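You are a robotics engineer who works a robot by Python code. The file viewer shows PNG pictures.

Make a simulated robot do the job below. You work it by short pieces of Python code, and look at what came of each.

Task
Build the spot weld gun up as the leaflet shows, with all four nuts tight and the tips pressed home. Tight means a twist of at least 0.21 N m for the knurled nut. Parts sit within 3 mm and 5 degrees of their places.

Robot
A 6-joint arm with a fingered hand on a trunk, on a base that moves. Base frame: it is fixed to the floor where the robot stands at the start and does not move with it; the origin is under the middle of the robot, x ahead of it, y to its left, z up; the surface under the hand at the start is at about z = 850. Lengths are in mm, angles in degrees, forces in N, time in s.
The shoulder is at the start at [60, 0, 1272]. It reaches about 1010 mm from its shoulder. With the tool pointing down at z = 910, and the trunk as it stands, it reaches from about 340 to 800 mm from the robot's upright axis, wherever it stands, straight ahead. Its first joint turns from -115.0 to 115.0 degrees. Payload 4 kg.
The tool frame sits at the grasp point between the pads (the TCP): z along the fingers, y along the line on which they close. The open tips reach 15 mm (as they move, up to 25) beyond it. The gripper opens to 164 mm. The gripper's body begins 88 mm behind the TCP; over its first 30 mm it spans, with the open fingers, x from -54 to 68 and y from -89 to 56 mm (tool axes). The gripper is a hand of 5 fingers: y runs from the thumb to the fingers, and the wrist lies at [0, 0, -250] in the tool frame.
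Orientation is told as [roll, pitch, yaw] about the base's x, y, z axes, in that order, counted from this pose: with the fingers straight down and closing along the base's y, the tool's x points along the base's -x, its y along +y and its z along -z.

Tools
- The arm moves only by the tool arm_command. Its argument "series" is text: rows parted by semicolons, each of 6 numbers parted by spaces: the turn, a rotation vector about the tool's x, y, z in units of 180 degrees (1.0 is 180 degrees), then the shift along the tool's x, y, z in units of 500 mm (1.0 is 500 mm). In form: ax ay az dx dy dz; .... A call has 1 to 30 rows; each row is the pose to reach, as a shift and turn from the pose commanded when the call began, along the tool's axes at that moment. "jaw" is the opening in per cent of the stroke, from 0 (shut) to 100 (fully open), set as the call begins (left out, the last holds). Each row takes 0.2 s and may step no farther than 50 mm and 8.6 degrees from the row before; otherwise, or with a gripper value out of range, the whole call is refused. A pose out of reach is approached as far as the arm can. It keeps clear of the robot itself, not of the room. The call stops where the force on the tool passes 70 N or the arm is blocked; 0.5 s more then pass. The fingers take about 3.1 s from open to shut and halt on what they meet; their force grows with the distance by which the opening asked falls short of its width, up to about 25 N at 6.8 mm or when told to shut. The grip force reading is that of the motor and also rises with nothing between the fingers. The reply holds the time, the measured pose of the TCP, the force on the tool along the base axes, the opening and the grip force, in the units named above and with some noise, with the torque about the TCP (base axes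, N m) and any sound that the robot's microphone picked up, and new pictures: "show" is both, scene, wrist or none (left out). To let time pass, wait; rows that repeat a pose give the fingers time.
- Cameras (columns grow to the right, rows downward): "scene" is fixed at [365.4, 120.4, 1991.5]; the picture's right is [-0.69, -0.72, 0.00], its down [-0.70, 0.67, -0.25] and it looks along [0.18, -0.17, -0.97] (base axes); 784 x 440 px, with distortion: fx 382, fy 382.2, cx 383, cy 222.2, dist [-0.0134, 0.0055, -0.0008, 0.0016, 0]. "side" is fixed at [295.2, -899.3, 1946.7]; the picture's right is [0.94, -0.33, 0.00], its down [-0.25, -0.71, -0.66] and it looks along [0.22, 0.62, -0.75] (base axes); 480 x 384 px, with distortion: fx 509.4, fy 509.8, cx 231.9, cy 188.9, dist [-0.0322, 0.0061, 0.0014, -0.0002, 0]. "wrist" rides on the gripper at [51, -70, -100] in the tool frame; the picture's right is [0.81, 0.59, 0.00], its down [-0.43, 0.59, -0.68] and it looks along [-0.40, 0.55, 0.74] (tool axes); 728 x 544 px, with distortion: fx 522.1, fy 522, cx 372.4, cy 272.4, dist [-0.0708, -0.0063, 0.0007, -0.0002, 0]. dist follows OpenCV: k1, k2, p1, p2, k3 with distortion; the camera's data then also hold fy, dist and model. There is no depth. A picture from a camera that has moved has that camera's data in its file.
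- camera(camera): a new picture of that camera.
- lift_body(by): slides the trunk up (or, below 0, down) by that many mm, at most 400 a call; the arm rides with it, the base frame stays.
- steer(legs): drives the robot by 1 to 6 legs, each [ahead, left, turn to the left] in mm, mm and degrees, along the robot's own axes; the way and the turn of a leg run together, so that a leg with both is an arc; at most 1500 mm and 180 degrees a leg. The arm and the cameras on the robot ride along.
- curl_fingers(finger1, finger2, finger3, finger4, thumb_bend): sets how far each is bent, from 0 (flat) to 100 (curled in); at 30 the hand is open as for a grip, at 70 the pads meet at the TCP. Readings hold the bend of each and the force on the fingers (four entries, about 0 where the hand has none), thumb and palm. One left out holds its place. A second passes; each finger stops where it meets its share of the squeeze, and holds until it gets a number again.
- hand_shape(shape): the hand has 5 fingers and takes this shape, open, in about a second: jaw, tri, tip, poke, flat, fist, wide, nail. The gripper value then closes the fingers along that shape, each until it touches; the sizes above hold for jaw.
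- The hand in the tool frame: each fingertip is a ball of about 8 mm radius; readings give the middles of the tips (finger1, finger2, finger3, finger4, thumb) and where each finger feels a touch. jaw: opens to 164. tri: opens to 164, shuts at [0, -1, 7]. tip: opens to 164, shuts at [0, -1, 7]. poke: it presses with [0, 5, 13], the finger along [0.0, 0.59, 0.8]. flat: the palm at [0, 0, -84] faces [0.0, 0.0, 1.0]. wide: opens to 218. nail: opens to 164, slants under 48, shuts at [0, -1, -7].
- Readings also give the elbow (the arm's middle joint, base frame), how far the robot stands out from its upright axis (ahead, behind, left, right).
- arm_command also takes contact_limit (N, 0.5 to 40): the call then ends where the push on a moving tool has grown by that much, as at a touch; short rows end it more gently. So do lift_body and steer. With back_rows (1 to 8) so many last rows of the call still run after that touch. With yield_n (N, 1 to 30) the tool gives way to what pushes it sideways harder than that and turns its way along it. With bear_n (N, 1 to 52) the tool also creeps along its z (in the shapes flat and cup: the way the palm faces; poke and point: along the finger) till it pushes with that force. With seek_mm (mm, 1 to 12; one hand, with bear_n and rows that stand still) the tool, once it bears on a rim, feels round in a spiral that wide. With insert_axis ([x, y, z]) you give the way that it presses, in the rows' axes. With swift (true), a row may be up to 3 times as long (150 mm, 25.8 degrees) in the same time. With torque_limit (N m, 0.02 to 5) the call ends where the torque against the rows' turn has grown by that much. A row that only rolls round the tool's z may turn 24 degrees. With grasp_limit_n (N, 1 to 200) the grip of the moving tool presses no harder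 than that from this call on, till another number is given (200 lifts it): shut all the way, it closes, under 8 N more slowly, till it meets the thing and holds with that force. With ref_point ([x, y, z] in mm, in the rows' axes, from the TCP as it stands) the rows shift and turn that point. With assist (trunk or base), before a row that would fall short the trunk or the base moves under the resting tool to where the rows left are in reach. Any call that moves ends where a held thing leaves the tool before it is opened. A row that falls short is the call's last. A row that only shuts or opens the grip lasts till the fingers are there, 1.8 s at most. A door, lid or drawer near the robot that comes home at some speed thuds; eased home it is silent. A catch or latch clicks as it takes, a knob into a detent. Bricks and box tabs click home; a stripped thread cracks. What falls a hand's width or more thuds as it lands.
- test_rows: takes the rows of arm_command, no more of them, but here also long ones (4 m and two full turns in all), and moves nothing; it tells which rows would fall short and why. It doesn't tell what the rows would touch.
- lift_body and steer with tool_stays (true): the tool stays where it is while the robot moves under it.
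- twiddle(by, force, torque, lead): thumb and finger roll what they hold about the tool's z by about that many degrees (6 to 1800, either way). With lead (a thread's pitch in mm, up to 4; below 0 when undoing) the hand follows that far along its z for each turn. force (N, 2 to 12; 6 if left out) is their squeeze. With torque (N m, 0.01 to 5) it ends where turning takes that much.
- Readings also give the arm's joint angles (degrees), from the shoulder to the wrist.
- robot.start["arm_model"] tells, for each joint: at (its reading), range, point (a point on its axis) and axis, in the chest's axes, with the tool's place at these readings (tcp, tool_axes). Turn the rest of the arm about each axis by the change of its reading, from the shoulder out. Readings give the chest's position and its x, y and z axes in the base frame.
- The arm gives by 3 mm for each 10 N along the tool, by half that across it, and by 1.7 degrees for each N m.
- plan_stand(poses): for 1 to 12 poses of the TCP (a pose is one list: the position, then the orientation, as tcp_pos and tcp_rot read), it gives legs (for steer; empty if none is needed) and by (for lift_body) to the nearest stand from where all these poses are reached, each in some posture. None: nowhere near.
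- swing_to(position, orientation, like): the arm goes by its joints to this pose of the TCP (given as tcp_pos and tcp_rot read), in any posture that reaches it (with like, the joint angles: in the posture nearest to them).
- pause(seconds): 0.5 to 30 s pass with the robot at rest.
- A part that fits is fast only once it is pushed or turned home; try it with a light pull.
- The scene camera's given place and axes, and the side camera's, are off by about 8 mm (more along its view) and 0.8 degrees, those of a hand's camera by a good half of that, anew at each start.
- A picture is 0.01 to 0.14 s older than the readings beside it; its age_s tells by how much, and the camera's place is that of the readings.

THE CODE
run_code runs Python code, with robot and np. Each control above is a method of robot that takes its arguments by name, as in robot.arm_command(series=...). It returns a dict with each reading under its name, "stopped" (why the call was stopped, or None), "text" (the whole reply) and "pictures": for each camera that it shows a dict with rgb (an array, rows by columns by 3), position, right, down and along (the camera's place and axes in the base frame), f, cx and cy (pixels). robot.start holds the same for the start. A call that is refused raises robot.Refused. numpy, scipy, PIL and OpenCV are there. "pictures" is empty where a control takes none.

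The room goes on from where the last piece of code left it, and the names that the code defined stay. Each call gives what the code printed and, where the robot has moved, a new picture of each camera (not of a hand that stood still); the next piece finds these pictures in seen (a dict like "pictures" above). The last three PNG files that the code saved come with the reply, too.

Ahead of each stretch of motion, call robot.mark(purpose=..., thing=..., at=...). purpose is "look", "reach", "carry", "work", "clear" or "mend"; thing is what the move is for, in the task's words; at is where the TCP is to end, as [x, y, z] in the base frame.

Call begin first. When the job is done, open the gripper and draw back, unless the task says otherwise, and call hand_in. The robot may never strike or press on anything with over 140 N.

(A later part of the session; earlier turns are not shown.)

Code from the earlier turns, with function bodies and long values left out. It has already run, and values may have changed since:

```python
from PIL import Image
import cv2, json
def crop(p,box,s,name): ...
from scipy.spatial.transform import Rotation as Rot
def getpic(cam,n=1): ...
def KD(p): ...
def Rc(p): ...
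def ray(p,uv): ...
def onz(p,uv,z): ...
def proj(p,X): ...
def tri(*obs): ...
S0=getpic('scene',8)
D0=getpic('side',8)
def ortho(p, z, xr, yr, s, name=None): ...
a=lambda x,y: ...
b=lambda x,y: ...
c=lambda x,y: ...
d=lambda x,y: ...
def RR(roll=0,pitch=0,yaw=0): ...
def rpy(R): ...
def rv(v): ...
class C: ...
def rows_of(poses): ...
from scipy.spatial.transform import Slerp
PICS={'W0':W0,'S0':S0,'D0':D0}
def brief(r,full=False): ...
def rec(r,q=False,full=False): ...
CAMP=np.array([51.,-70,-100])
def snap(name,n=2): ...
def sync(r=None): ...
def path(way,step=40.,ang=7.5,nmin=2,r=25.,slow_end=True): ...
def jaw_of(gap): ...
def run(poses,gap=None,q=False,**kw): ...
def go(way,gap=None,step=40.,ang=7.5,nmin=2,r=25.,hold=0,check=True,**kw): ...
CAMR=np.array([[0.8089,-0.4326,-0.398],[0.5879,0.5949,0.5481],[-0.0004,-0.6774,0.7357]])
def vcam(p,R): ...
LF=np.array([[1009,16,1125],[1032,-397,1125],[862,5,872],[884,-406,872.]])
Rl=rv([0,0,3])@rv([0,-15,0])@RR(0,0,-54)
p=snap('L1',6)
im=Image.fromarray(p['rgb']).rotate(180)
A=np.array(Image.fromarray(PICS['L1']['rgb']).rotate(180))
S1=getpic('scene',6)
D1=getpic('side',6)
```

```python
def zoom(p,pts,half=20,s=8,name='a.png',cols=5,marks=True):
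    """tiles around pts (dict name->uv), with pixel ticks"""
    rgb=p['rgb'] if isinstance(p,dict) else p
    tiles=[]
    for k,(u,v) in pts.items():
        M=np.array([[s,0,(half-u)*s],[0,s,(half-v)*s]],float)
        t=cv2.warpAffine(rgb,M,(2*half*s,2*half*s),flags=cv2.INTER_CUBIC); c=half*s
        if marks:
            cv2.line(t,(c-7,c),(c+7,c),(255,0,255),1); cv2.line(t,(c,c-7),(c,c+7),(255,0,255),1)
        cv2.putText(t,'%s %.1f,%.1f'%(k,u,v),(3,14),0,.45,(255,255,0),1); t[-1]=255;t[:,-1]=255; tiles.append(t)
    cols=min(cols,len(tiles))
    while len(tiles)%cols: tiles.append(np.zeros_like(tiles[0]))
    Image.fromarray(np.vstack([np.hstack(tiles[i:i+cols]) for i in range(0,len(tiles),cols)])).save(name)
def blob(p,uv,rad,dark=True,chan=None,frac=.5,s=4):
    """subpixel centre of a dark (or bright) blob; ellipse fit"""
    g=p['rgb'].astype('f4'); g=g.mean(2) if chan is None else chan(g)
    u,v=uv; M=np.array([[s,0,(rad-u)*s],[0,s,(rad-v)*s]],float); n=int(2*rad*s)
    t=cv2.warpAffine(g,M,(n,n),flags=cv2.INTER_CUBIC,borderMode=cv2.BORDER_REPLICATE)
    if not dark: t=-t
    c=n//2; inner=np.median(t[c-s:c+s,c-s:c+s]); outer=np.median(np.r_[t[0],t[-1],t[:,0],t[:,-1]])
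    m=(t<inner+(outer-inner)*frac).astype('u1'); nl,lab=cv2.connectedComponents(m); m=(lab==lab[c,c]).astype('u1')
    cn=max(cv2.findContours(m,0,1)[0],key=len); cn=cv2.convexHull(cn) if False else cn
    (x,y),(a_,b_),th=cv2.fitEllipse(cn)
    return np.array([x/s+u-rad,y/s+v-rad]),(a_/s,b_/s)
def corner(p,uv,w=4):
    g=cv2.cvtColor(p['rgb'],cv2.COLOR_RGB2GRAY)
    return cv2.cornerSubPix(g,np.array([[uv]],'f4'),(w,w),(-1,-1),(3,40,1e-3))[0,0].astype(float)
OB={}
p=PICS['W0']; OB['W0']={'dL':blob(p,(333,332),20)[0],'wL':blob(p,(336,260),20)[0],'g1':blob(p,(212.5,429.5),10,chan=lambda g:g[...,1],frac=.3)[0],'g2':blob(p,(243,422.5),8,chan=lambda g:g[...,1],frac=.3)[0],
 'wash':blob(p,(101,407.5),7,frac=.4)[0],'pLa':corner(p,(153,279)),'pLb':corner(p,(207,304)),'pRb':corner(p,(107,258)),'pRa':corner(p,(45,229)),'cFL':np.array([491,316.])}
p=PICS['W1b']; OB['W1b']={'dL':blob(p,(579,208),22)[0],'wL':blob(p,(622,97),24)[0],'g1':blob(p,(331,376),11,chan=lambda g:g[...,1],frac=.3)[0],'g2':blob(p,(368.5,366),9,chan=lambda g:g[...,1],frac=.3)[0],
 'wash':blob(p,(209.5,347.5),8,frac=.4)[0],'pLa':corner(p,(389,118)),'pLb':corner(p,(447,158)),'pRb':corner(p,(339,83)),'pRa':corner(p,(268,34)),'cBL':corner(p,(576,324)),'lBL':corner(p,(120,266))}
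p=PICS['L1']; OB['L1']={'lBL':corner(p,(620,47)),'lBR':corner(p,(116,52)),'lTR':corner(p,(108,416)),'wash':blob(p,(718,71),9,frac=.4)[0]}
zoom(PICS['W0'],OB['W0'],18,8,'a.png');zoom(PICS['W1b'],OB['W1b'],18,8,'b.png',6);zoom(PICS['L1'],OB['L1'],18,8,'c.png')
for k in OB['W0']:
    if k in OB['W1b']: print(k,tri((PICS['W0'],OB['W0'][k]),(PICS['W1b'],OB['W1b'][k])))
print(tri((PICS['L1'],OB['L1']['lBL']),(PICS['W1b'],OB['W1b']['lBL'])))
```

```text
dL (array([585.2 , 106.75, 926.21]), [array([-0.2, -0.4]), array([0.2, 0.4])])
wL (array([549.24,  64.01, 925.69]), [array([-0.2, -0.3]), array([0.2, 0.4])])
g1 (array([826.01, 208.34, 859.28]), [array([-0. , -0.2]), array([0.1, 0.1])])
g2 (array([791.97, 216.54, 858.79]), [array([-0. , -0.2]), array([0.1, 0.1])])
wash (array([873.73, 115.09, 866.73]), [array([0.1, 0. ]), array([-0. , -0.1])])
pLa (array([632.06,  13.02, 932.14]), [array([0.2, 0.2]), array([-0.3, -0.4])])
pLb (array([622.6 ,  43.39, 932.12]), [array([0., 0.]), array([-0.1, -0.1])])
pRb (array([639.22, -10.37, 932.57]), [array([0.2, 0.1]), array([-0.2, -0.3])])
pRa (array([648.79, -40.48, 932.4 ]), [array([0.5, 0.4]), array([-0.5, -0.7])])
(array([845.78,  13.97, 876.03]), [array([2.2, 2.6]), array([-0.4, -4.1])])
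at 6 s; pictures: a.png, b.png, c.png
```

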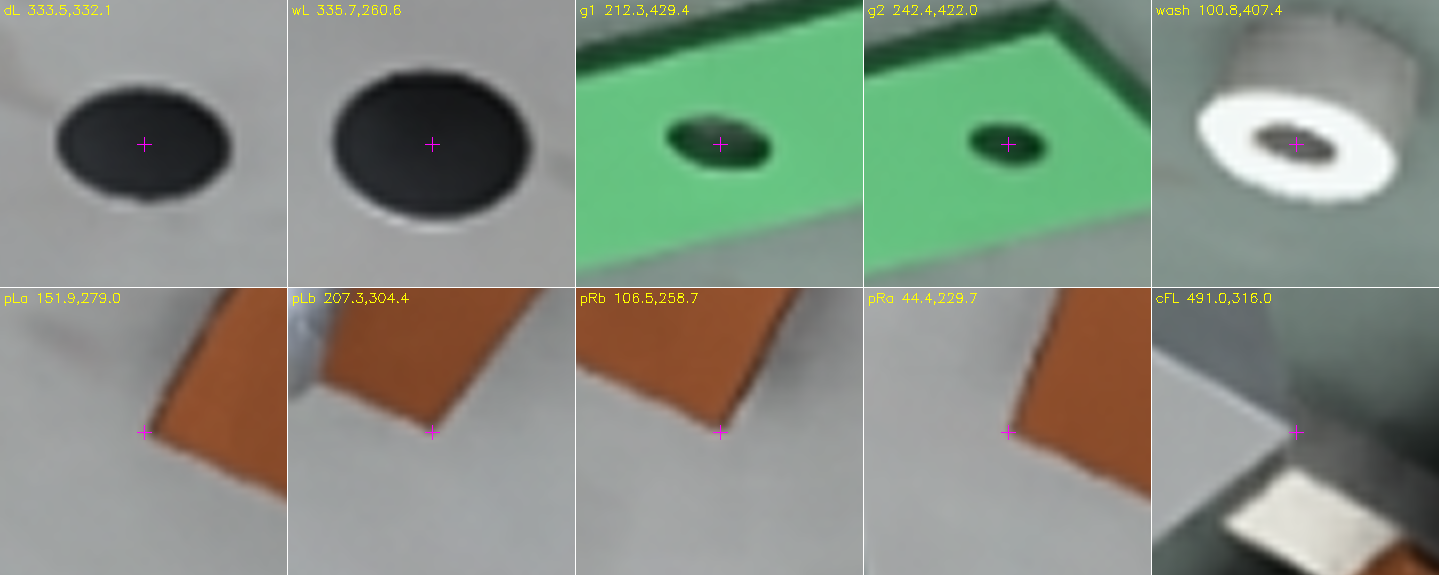

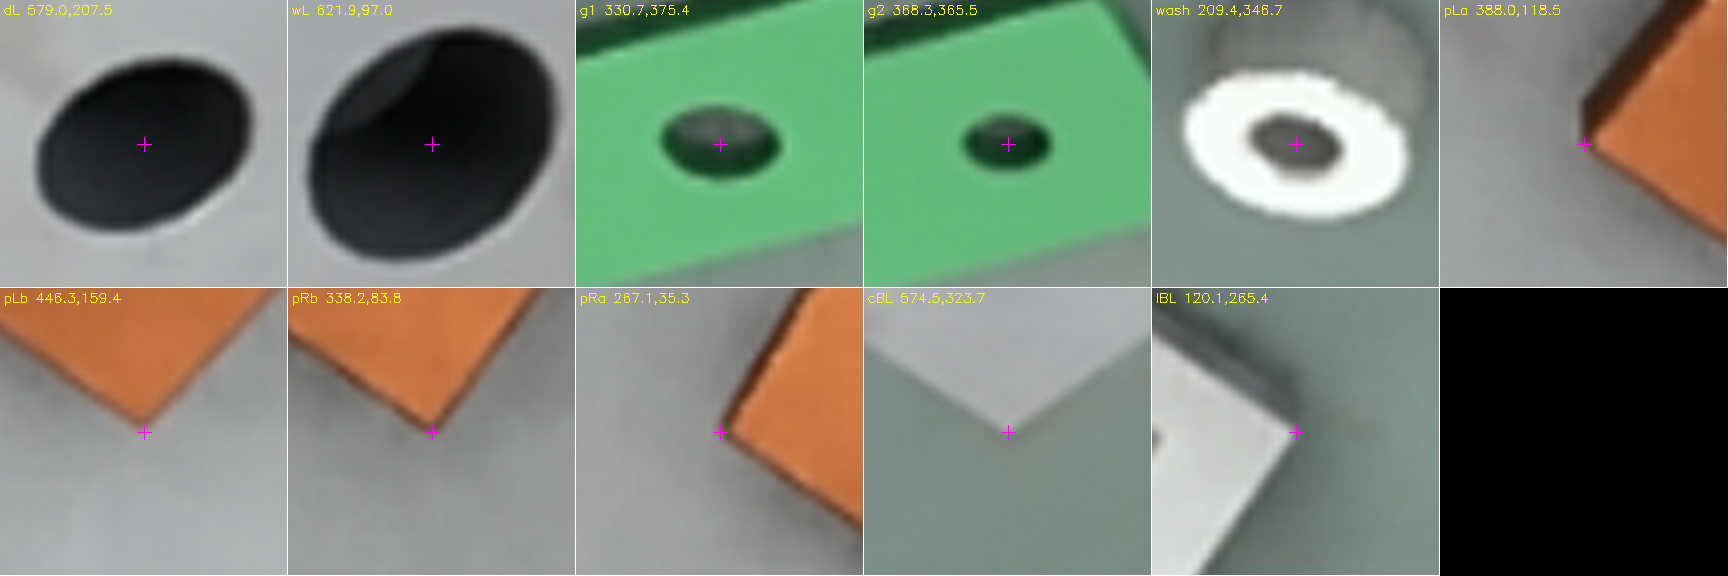

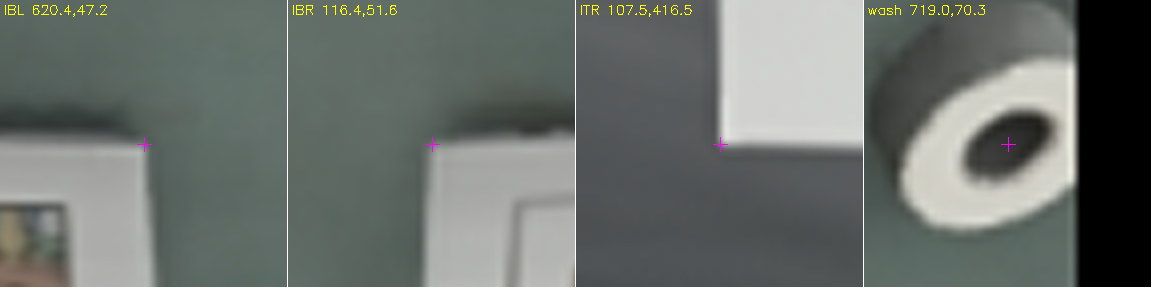

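```python
robot.mark(purpose='reach',thing='first steel dowel',at=[692,-275,1000])
r=go([([692,-275,1000],RR(0,0,17))],gap=34)
print(r['fingertips'],r['bend'])
p=snap('T1',3); crop(p,(0,0,728,544),2,'a.png')
D=getpic('side',6); PICS['D2']=D; crop(D,(240,120,400,320),6,'b.png')
```

```text
t=8.5 pos [689.8, -276.7, 1000.1] rot [0.1, 0.0, 17.2] F [-0.1, 0.3, -0.4] T [0.01, -0.03, 0.01] gap 39.8 gf 2.1 ff [0.0, 0.0, 0.0, 0.0, 0.0, 0.0]
    joints allow a turn about the tool's z of : [310.0, -30.0]
[[113.1, -36.5, -11.0], [14.3, 19.5, 6.1], [-14.2, 19.8, 6.0], [-112.5, -37.0, -10.6], [-0.7, -27.9, 6.3]] [0.0, 62.0, 62.0, 0.0, 59.0]
at 8 s; pictures: scene, wrist, side, a.png, b.png
```

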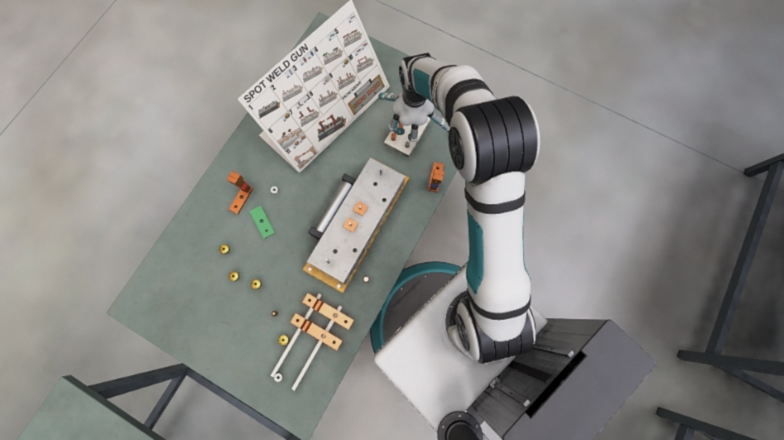

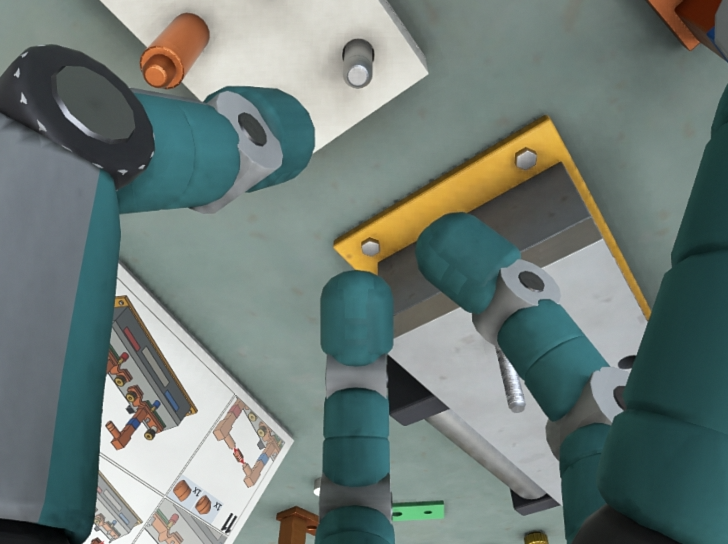

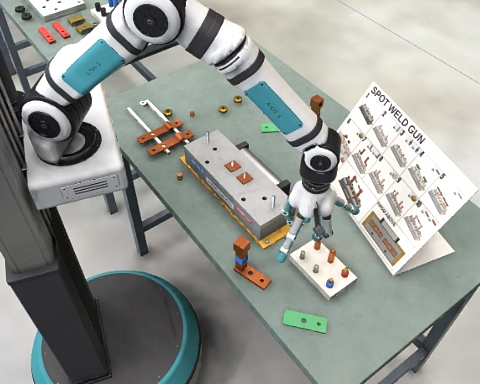

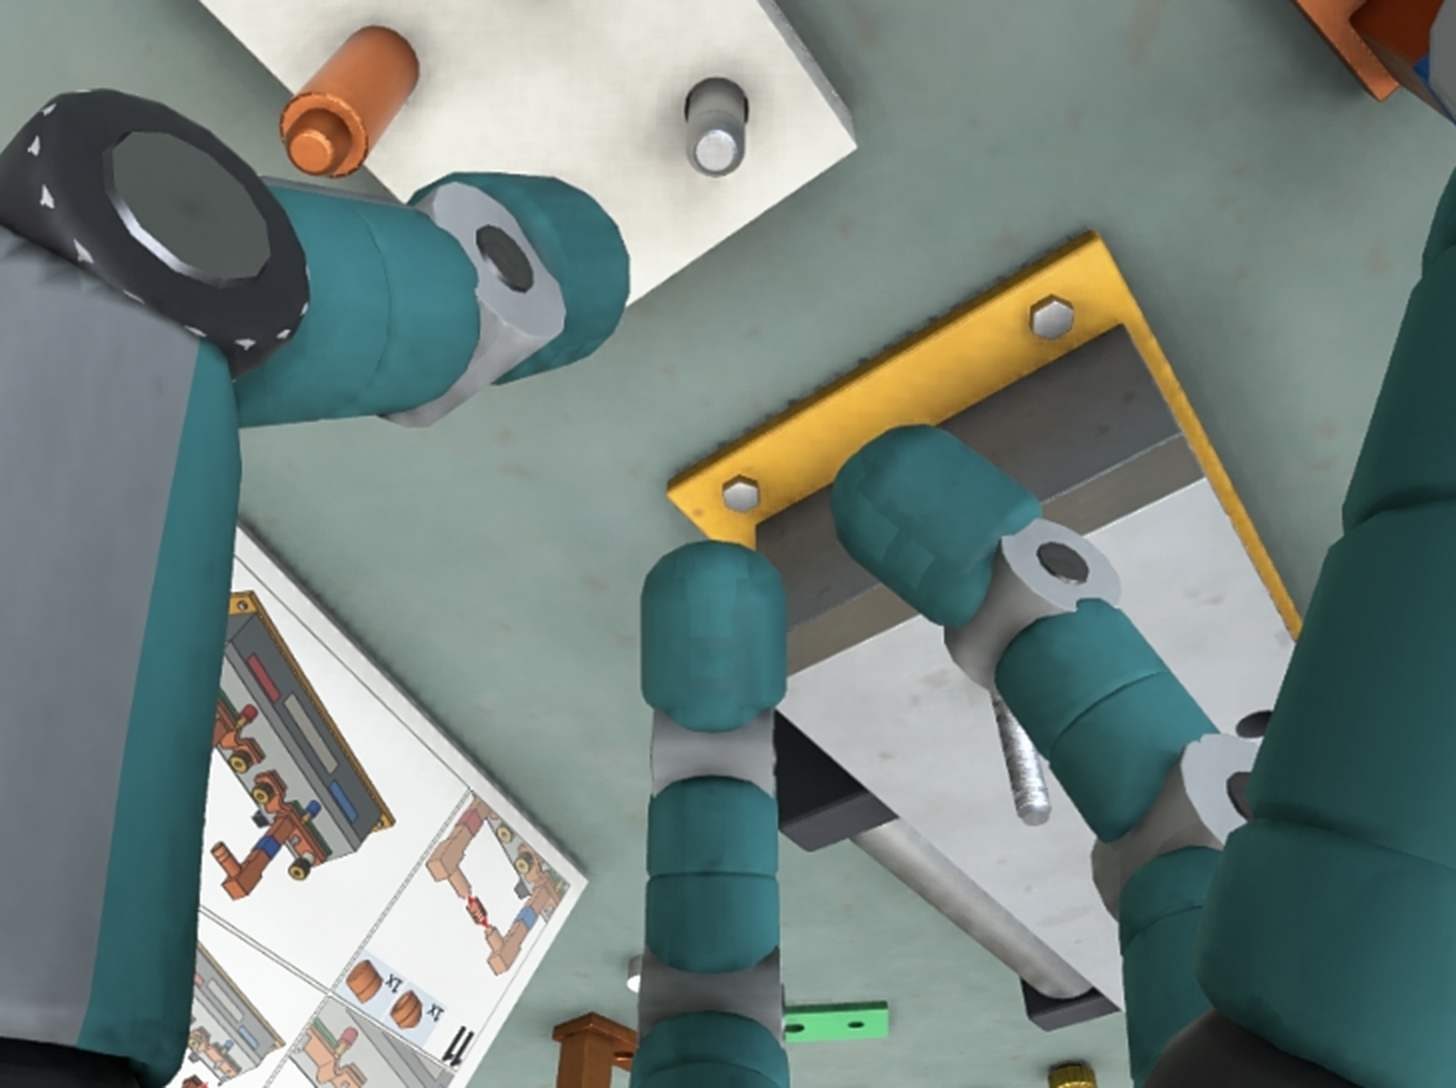

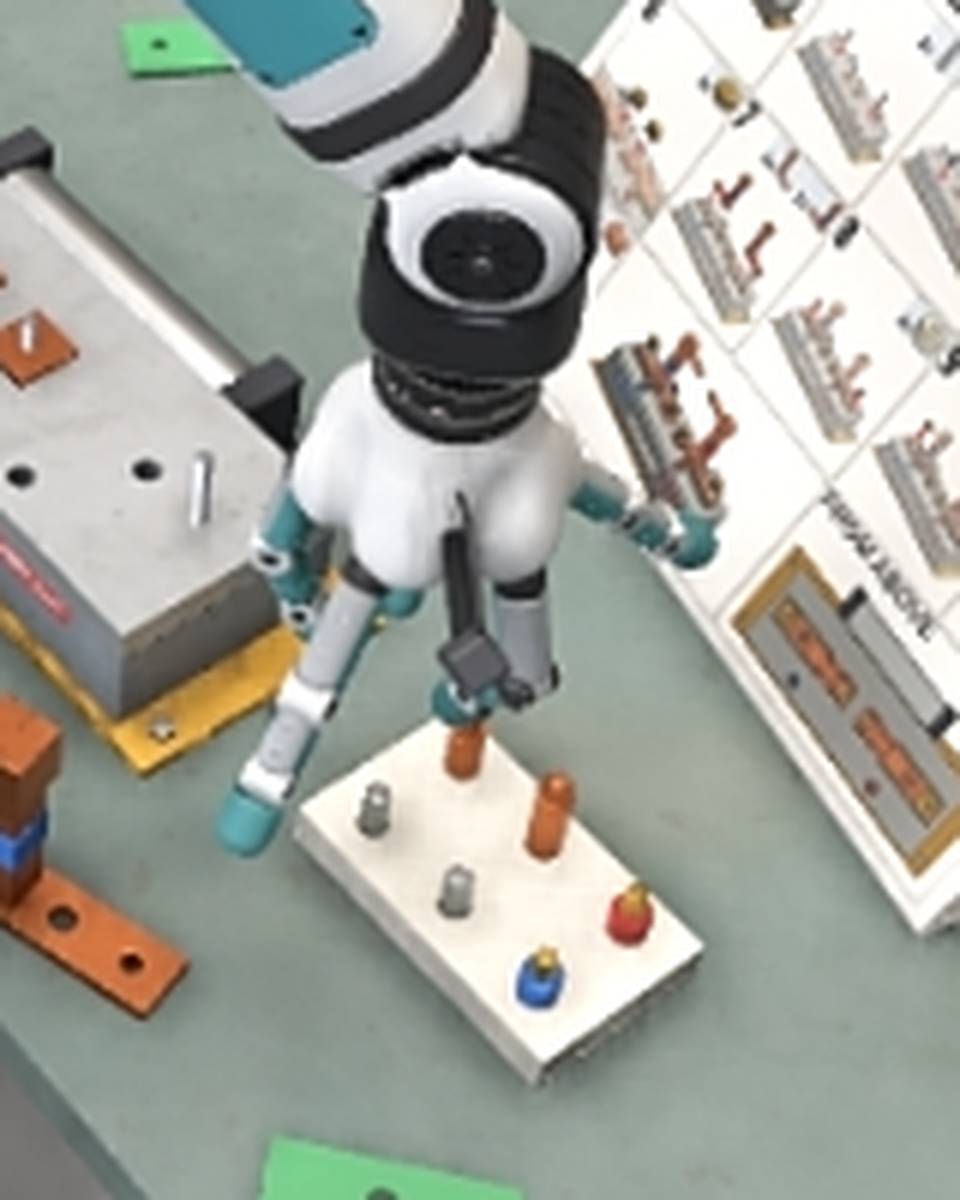

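```python
from scipy.optimize import least_squares
p=PICS['T1']; OB['T1']={'lBL':corner(p,(293,440)),'g2':blob(p,(428,512),6,chan=lambda g:g[...,1],frac=.4)[0],'dow1':np.array([358,76.]),'trayFL':corner(p,(428,73)),'b1':np.array([525.6,158.8]),'b2':np.array([370.3,246.8]),'yFR':corner(p,(547,116)),'sR':np.array([517,405.]),'shS':np.array([155,75.])}
zoom(p,OB['T1'],18,8,'a.png')
S=PICS['S1']; D=PICS['D1']
c_=lambda x,y:np.array([190+(x+.5)/4-.5,90+(y+.5)/4-.5]); d_=lambda x,y:np.array([90+(x+.5)/4.5-.5,80+(y+.5)/4.5-.5])
G=lambda g:g[...,1]
OB['S1']={'dL':blob(S,c_(581,645),5)[0],'wL':blob(S,(354.5,250),5)[0],'dR':blob(S,c_(741,376),5)[0],'wR':blob(S,c_(777,440),5)[0],'g1':blob(S,c_(286,523),4,chan=G)[0],'g2':blob(S,c_(306,562),3,chan=G)[0],'wash':c_(337,398),'gR1':blob(S,c_(1055,162),4,chan=G)[0],'gR2':blob(S,c_(1046,123),3,chan=G)[0],'lBL':np.array(a(448,1037)),'lBR':np.array(a(992,520)),'trayFL':c_(876,262),'yFR':c_(878,349),'dow1':c_(870,214)}
OB['D1']={'dL':blob(D,d_(560,312),5)[0],'wL':blob(D,d_(527,369),5)[0],'dR':blob(D,d_(785,532),5)[0],'wR':blob(D,d_(690,537),5)[0],'wash':d_(958,273),'gR1':blob(D,d_(962,1082),5,chan=G)[0],'gR2':blob(D,d_(1030,1097),4,chan=G)[0],'lBR':np.array(b(443,1027)),'lTR':np.array(b(868,600)),'trayFL':d_(897,785),'yFR':d_(783,757),'b1':d_(797,726),'b2':d_(927,645),'sR':d_(826,522),'dow1':d_(957,773)}
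OB['D0']={'g1':blob(D0,d_(843,210),4,chan=G)[0],'g2':blob(D0,d_(794,213),3,chan=G)[0]}
zoom(S,OB['S1'],10,12,'b.png',7); zoom(D,OB['D1'],10,12,'c.png',7)
```

```text
at 8 s; pictures: a.png, b.png, c.png
```

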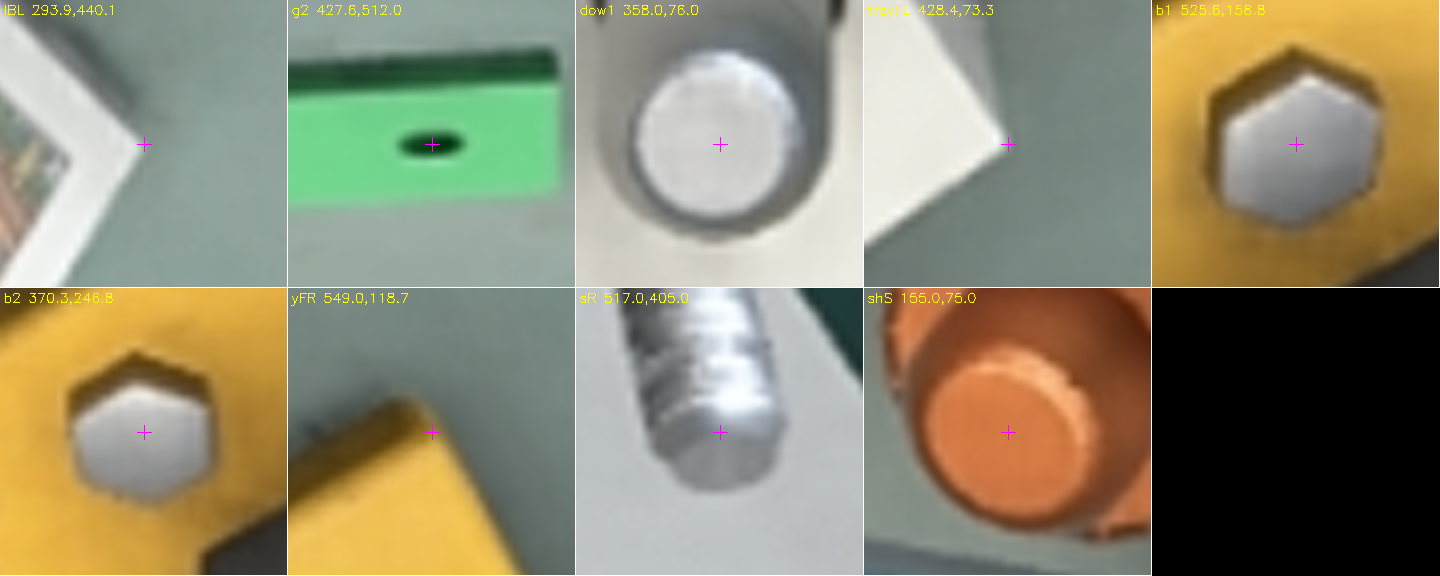

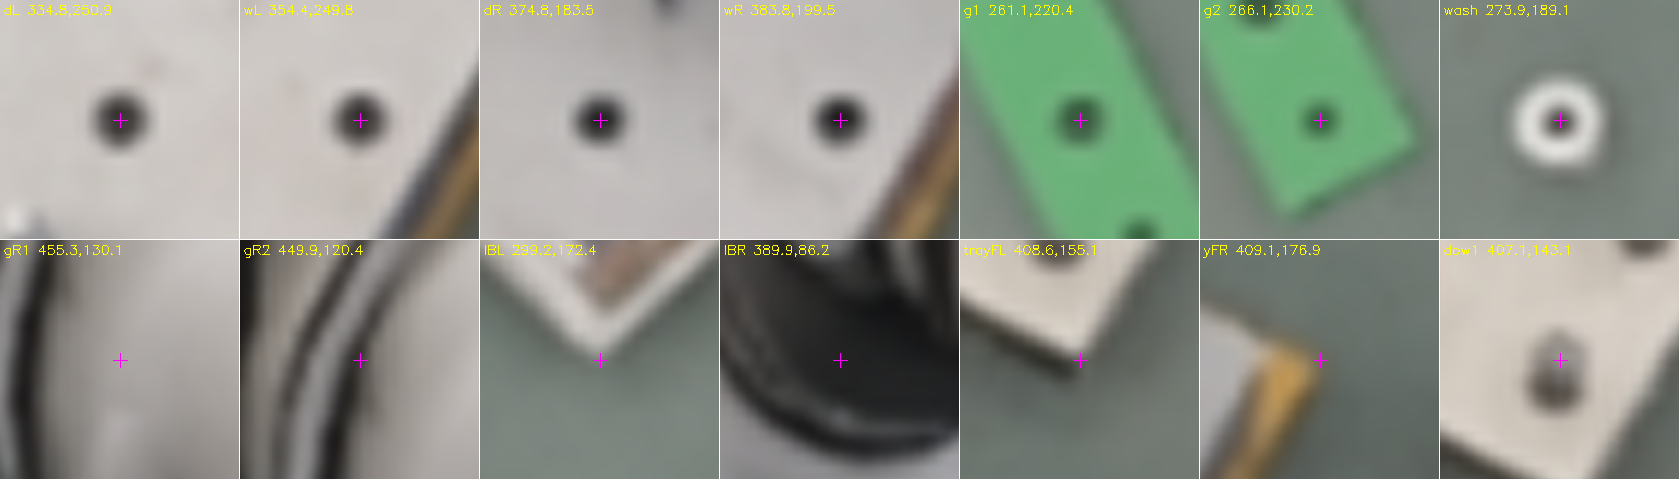

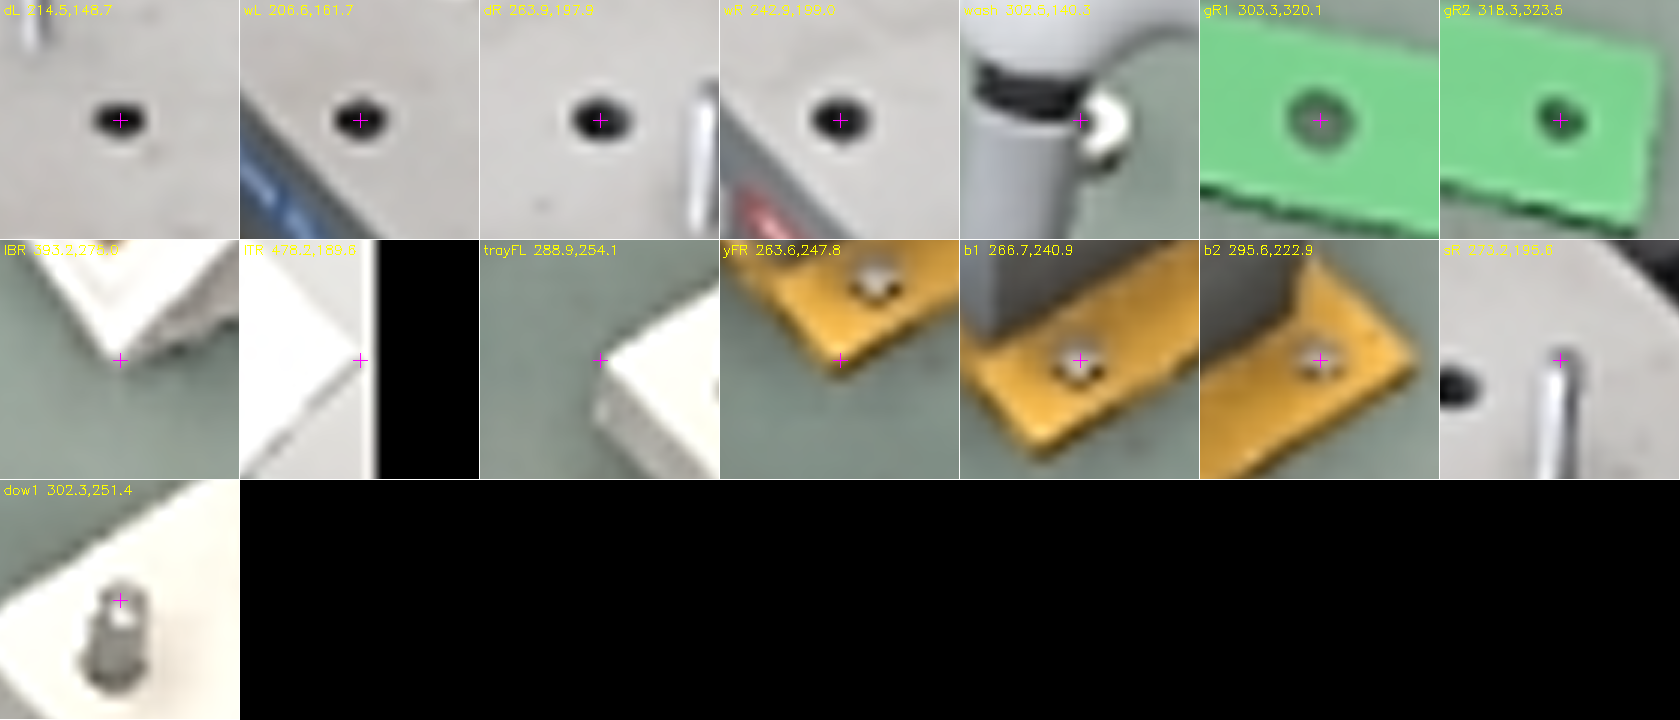

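```python
OB['T1'].update(dow1=np.array([357.2,75.6]),b1=np.array([526.2,159.8]),b2=np.array([370.3,248.3]),sR=np.array([517.2,407.7]),shS=np.array([154.4,75.8]),yFR=np.array([549.,118.]))
for k in('gR1','gR2','lBR'): OB['S1'].pop(k)
OB['S0']={'gR1':blob(S0,c_(1055,162),4,chan=G)[0],'gR2':blob(S0,c_(1046,123),3,chan=G)[0],'lBR':np.array(a(992,520))}
OB['S1'].update(trayFL=np.array([408.6,155.1]),dow1=np.array([407.2,142.2]))
OB['D1'].pop('wash'); OB['D0']['wash']=d_(958,273); OB['D1'].update(sR=np.array([273.4,195.2]),dow1=np.array([302.5,251.3]),trayFL=np.array([289.,254.3]),yFR=np.array([263.4,248.3]))
CAL={'w':np.zeros(6),'S':np.zeros(6),'D':np.zeros(6)}; VC={}; PT={}
def kind(k): return 'S' if PICS[k]['rgb'].shape[1]==784 else ('D' if PICS[k]['rgb'].shape[1]==480 else 'w')
def applycal(p,e,v=None):
    M=Rc(p); U,_,Vt=np.linalg.svd(M); M=U@Vt; pos=np.array(p['position'],float)
    if v is not None:
        tcp=pos-M@CAMR.T@CAMP; dR=rv(v[:3]); pos=tcp+dR@(pos-tcp)+v[3:]; M=dR@M
    pos=pos+M@e[3:]; M=M@rv(e[:3]); d=dict(p); d.update(position=pos,right=M[:,0],down=M[:,1],along=M[:,2]); return d
def cam(k): return applycal(PICS[k],CAL[kind(k)],VC.get(k))
def fproj(p,X):
    c=(np.atleast_2d(X)-np.array(p['position']))@Rc(p); x=c[:,0]/c[:,2]; y=c[:,1]/c[:,2]
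    k1,k2,p1,p2,k3=p['dist']; r2=x*x+y*y; f=1+k1*r2+k2*r2*r2+k3*r2**3
    return np.stack([p['f']*(x*f+2*p1*x*y+p2*(r2+2*x*x))+p['cx'],p['fy']*(y*f+p1*(r2+2*y*y)+2*p2*x*y)+p['cy']],1)
EXTRA=[]; SAMEZ=[['dL','wL','dR','wR'],['pLa','pLb','pRa','pRb'],['g1','g2','gR1','gR2'],['b1','b2']]
def bundle(verbose=True,sp=.5,sr=.08):
    cnt={}
    for v in OB:
        for k in OB[v]: cnt.setdefault(k,[]).append(v)
    names=[k for k in cnt if len(set((kind(v) if kind(v)!='w' else v) for v in cnt[k]))>1]
    wv=[v for v in OB if kind(v)=='w']
    X0=[PT[k] if k in PT else tri(*[(cam(v),OB[v][k]) for v in cnt[k]])[0] for k in names]
    x0=np.r_[CAL['w'],CAL['S'],CAL['D'],np.concatenate([VC.get(v,np.zeros(6)) for v in wv]),np.concatenate(X0)]
    idx={k:i for i,k in enumerate(names)}; n0=18+6*len(wv)
    def f(x,show=False):
        cal={'w':x[:6],'S':x[6:12],'D':x[12:18]}; X=x[n0:].reshape(-1,3); res=[]
        for v in OB:
            ks=[k for k in OB[v] if k in idx]
            if not ks: continue
            vc=x[18+6*wv.index(v):24+6*wv.index(v)] if v in wv else None
            e=fproj(applycal(PICS[v],cal[kind(v)],vc),X[[idx[k] for k in ks]])-np.array([OB[v][k] for k in ks])
            res.append((e/(.5 if v in wv else .35)).ravel())
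            if show: print(v,'rms %.2f'%np.sqrt((e**2).mean()),None if vc is None else vc.round(2),{k:x_.round(1).tolist() for k,x_ in zip(ks,e) if abs(x_).max()>.9})
        res+= [x[:6]/[.4,.4,.4,3,3,3],x[6:12]/[.8,.8,.8,8,8,14],x[12:18]/[.8,.8,.8,8,8,14],(x[18:n0].reshape(-1,6)/[sr,sr,sr,sp,sp,sp]).ravel()]
        for g in SAMEZ:
            z=np.array([X[idx[k],2] for k in g if k in idx]); res.append((z-z.mean())/.15)
        for fn in EXTRA: res.append(np.atleast_1d(fn(cal,{k:X[i] for k,i in idx.items()})))
        return np.concatenate(res)
    s=least_squares(f,x0,loss='soft_l1',f_scale=2,x_scale='jac'); x=s.x
    CAL.update(w=x[:6],S=x[6:12],D=x[12:18])
    for i,v in enumerate(wv): VC[v]=x[18+6*i:24+6*i]
    sd=np.sqrt(np.diag(np.linalg.pinv(s.jac.T@s.jac)))
    for k,i in idx.items(): PT[k]=x[n0+3*i:n0+3*i+3]
    print('cal',CAL,'sd',sd[:6])
    if verbose:
        f(x,True)
        for k,i in idx.items(): print(k,PT[k].round(1),sd[n0+3*i:n0+3*i+3].round(1))
bundle()
```

```text
cal {'w': array([0.09, 0.24, 0.31, 3.19, 2.71, 7.01]), 'S': array([-0.82, -0.28, -0.29, -4.82,  8.21, -0.78]), 'D': array([-0.09, -0.37, -0.32,  1.13,  0.33,  1.89])} sd [0.16 0.17 0.12 1.65 2.78 2.55]
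W0 rms 0.14 [-0.   -0.04  0.03  0.28  0.37  0.02] {}
W1b rms 0.12 [ 0.02  0.07  0.03 -0.64 -0.3   0.05] {}
L1 rms 0.10 [ 0.   -0.04 -0.03  0.21 -0.1   0.1 ] {}
T1 rms 0.09 [-0.05  0.   -0.04  0.07  0.01 -0.17] {}
S1 rms 0.08 None {}
D1 rms 0.17 None {}
D0 rms 0.08 None {}
S0 rms 0.18 None {}
dL [584.7 113.7 923.9] [1.6 1.4 3.8]
wL [548.8  71.  923.9] [1.6 1.4 3.8]
g1 [823.9 214.8 856.2] [2.  1.7 4.1]
g2 [789.7 222.7 856.2] [1.9 1.7 4.1]
wash [871.7 122.2 862.8] [1.9 1.6 4.1]
pLa [631.4  20.5 929.1] [1.6 1.3 3.8]
pLb [622.   50.8 929.1] [1.6 1.3 3.8]
pRb [638.7  -2.7 929.1] [1.6 1.2 3.8]
pRa [648.  -32.8 929.1] [1.6 1.2 3.8]
lBL [862.8  28.7 856.3] [1.6 1.4 3.9]
lBR [ 889.8 -389.9  855.3] [1.6 1.4 4.2]
lTR [1038.5 -381.3 1115.2] [2.  1.6 3.9]
dow1 [ 690.6 -276.8  895.9] [1.4 1.3 4.1]
trayFL [ 664.4 -258.4  870.6] [1.4 1.3 4.1]
b1 [ 628.5 -195.9  863.6] [1.4 1.9 4.5]
b2 [ 723.1 -166.2  863.6] [1.6 2.1 4.5]
yFR [ 613.6 -212.6  858.5] [1.4 1.4 4. ]
sR [ 663.5 -138.1  967.1] [1.5 2.3 3.9]
dR [ 653.1 -105.1  923.9] [1.6 1.5 3.8]
wR [599.5 -90.8 923.9] [1.6 1.5 3.8]
gR1 [ 629.8 -429.1  856.2] [1.6 1.6 4.1]
gR2 [ 659.2 -448.2  856.2] [1.6 1.6 4.1]
at 8 s; pictures: none, as the robot has not moved
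```

```python
def toolpose(k):
    p=applycal(PICS[k],np.zeros(6),VC.get(k)); M=Rc(p); R=M@CAMR.T; return np.array(p['position'])-R@CAMP,R
def tcam():
    d=vcam([0,0,0],np.eye(3)); return applycal(d,CAL['w'])
def circ(c,r,n=(0,0,1),N=48):
    n=np.array(n,float); n/=np.linalg.norm(n); a_=np.cross(n,[1,0,0] if abs(n[0])<.9 else [0,1,0]); a_/=np.linalg.norm(a_); b_=np.cross(n,a_)
    t=np.linspace(0,2*np.pi,N+1)[:,None]; return np.array(c,float)+r*(np.cos(t)*a_+np.sin(t)*b_)
def sph(cm,c,r): return circ(c,r,np.array(c)-cm['position'])
def overlay(rgb,items,box=None,s=3,name='a.png'):
    """items: (camera, Nx3 points, colour)"""
    box=box or (0,0,rgb.shape[1],rgb.shape[0])
    M=np.array([[s,0,-box[0]*s],[0,s,-box[1]*s]],float); t=cv2.warpAffine(rgb,M,(int((box[2]-box[0])*s),int((box[3]-box[1])*s)),flags=cv2.INTER_CUBIC)
    for cm,X,col in items:
        uv=(fproj(cm,np.array(X,float))-box[:2])*s
        if len(uv)==1: cv2.drawMarker(t,tuple(int(round(q)) for q in uv[0]),col,0,10,1)
        else: cv2.polylines(t,[np.round(uv*16).astype('i4')],False,col,1,cv2.LINE_AA,4)
    st=50 if s<3 else (20 if s<7 else 10)
    for u in range(int(np.ceil(box[0]/st)*st),int(box[2]),st): x=int((u-box[0])*s); cv2.line(t,(x,0),(x,6),(255,255,0),1); cv2.putText(t,str(u),(x+2,16),0,.4,(255,255,0),1)
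    for u in range(int(np.ceil(box[1]/st)*st),int(box[3]),st): x=int((u-box[1])*s); cv2.line(t,(0,x),(6,x),(255,255,0),1); cv2.putText(t,str(u),(8,x+4),0,.4,(255,255,0),1)
    if name: Image.fromarray(t).save(name)
    return t
tc=tcam(); tn=vcam([0,0,0],np.eye(3)); print(tc['position'])
for k,nm,box in(('T1','a.png',(180,50,560,400)),('W1','b.png',(0,250,450,544))):
    ft=PICS[k]['r']['fingertips']
    overlay(PICS[k]['rgb'],[(tc,sph(tc,f,8),(255,255,0)) for f in ft[1:3]+ft[3:]]+[(tn,sph(tn,f,8),(255,0,255)) for f in ft[1:3]+ft[3:]],box,3.5,nm)
```

```text
[ 49.62 -62.67 -96.68]
at 8 s; pictures: a.png, b.png
```

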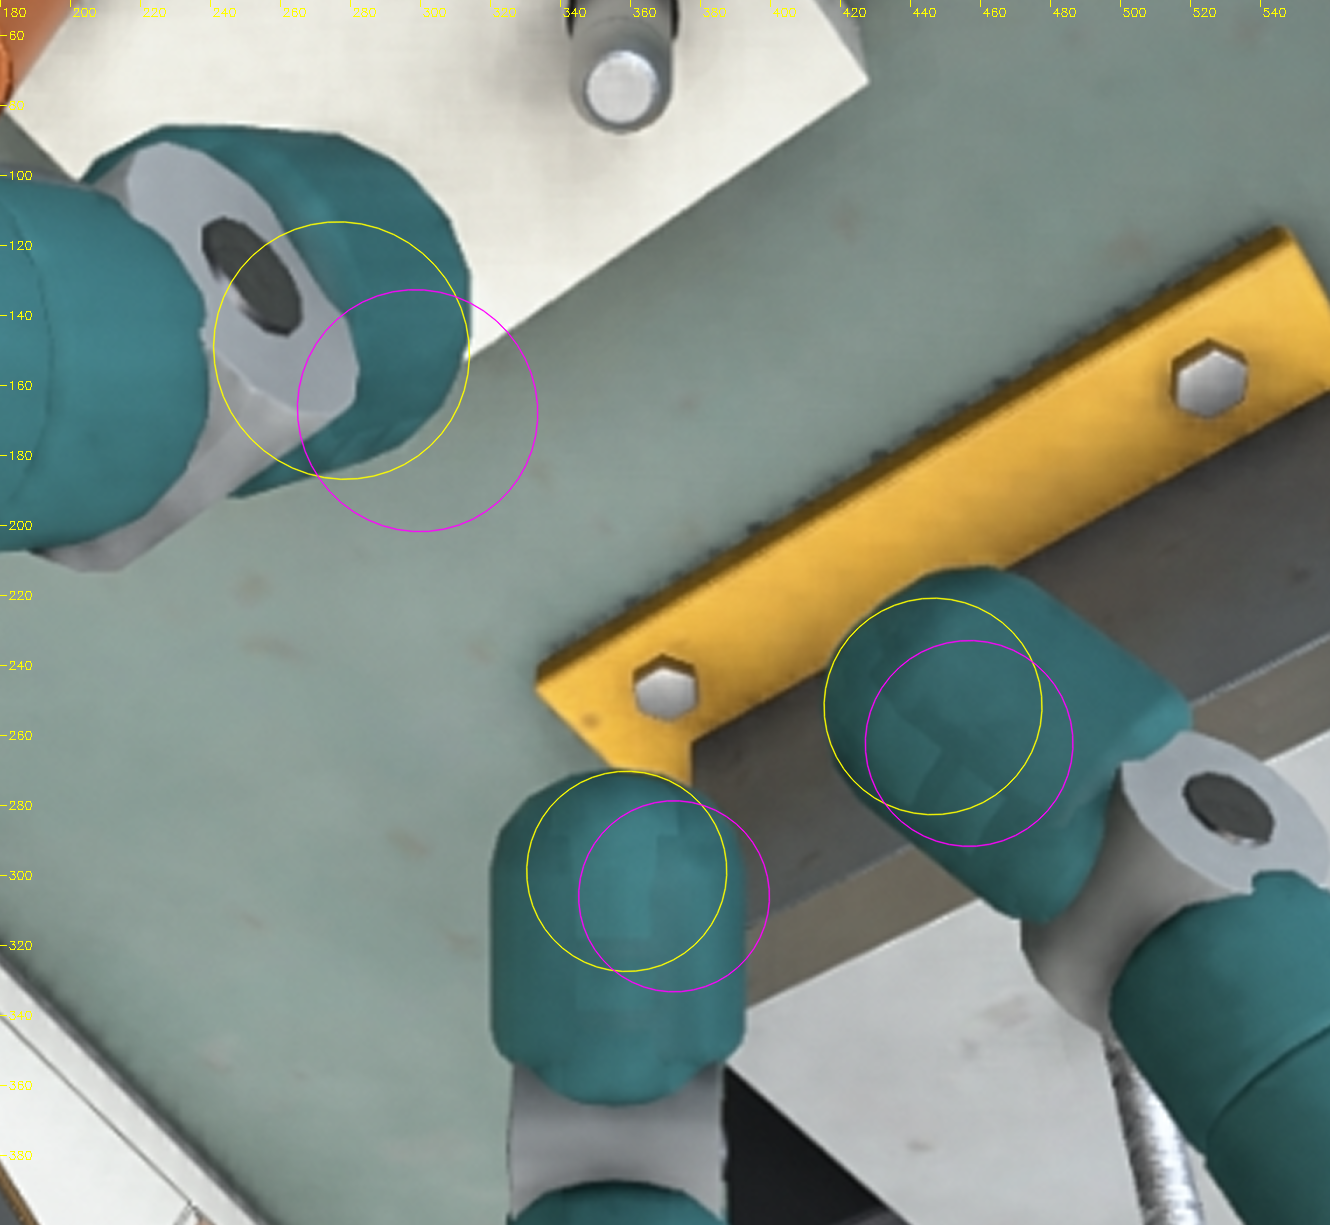

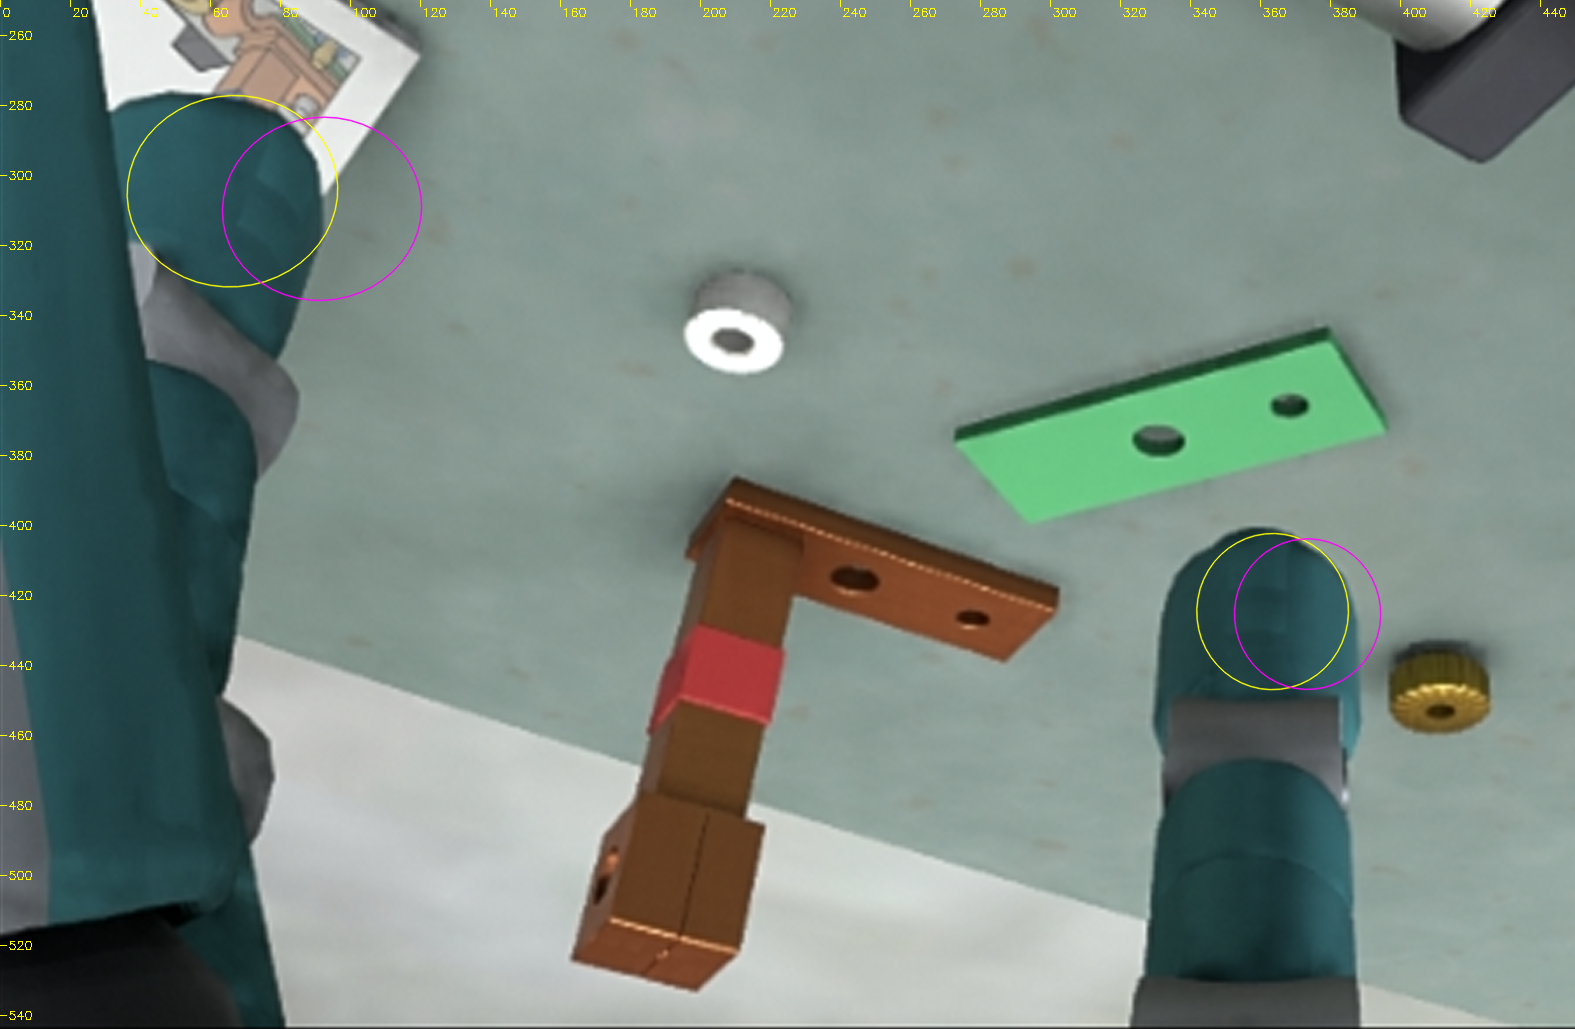

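```python
def edges_row(rgb,v,u0,u1):
    g=rgb[v-1:v+2,u0:u1].astype(float).mean(0); 
    gr=np.linalg.norm(np.diff(g,axis=0),axis=1); n=len(gr)//2
    def pk(a,o):
        i=np.argmax(a); w=a[max(i-1,0):i+2]; return o+(np.arange(max(i-1,0),max(i-1,0)+len(w))*w).sum()/w.sum()+.5
    return u0+pk(gr[:n],0),u0+pk(gr[n:],n)
for k,rows in(('T1',(300,320,340,410,450,520)),('W1b',(435,450,490,520)),('L1',(435,450,490,520))):
    print(k,[(v,round(np.mean(edges_row(PICS[k]['rgb'],v,312,402)),1),round(np.diff(edges_row(PICS[k]['rgb'],v,312,402))[0],1)) for v in rows])
e3=np.array([np.cos(np.radians(126)),np.sin(np.radians(126)),0])
def onplane(cm,uv,n,d):
    r_=ray(cm,uv); o=cm['position']; return o+r_*(d-o@n)/(r_@n)
def rz(X,th): e=np.array([np.cos(np.radians(th)),np.sin(np.radians(th)),0]); return np.array([X@e,X[2]])
n2=np.array([np.sin(np.radians(54)),-np.cos(np.radians(54)),0])
for nm,uv in(('dip2',(531,281)),('pip2',(625,398))): print(nm,rz(onplane(tc,uv,n2,9.5),54))
for nm,uv,w in(('dipT',(252,128),9.5),('pipT',(95,101),11)): print(nm,rz(onplane(tc,uv,np.array([1.,0,0]),w),-90))
```

```text
T1 [(300, np.float64(356.2), np.float64(72.7)), (320, np.float64(356.3), np.float64(72.8)), (340, np.float64(356.4), np.float64(72.9)), (410, np.float64(356.1), np.float64(65.1)), (450, np.float64(355.8), np.float64(67.0)), (520, np.float64(354.0), np.float64(69.4))]
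W1b [(435, np.float64(359.3), np.float64(56.9)), (450, np.float64(363.2), np.float64(66.7)), (490, np.float64(358.0), np.float64(55.6)), (520, np.float64(357.3), np.float64(59.6))]
L1 [(435, np.float64(359.5), np.float64(57.2)), (450, np.float64(356.2), np.float64(52.8)), (490, np.float64(358.1), np.float64(55.3)), (520, np.float64(357.1), np.float64(60.6))]
dip2 [39.75 -9.4 ]
pip2 [ 53.73 -38.9 ]
dipT [ 41.12 -15.76]
pipT [ 61.21 -42.27]
at 8 s; pictures: none, as the robot has not moved
```

```python
n3=np.array([np.sin(np.radians(126)),-np.cos(np.radians(126)),0])
def ex_f3(cal,P):
    c=applycal(tn,cal['w']); out=[]
    for uv,dep in(((356.2,300),140),((356.1,430),128),((358.1,490),172),((359.4,435),183)):
        X=c['position']+ray(c,uv)*dep; out.append((X@n3)/.4)
    return np.array(out)
EXTRA.append(ex_f3); bundle(False); tc=tcam(); print(tc['position'])
for k in('dow1','dL','dR','wL','wR','g1','sR','trayFL'): print(k,PT[k].round(1))
crop(D0,(285,230,365,305),14,'a.png'); crop(S0,(380,100,440,160),16,'b.png')
overlay(D0['rgb'],[],(225,228,365,345),9,'a.png'); overlay(S0['rgb'],[],(380,100,470,200),11,'b.png')
```

```text
cal {'w': array([0.11, 0.27, 0.28, 3.61, 2.83, 6.74]), 'S': array([-0.84, -0.28, -0.33, -4.53,  8.23, -1.41]), 'D': array([-0.1 , -0.39, -0.35,  1.05,  0.02,  1.23])} sd [0.16 0.16 0.11 0.48 2.72 2.4 ]
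[ 50.01 -62.51 -96.96]
dow1 [ 690.3 -276.7  896.1]
dL [584.1 113.9 924.2]
dR [ 652.6 -105.   924.1]
wL [548.2  71.1 924.1]
wR [599.  -90.7 924.1]
g1 [823.3 215.1 856.3]
sR [ 663.  -138.   967.4]
trayFL [ 664.  -258.3  870.8]
at 8 s; pictures: a.png, b.png
```

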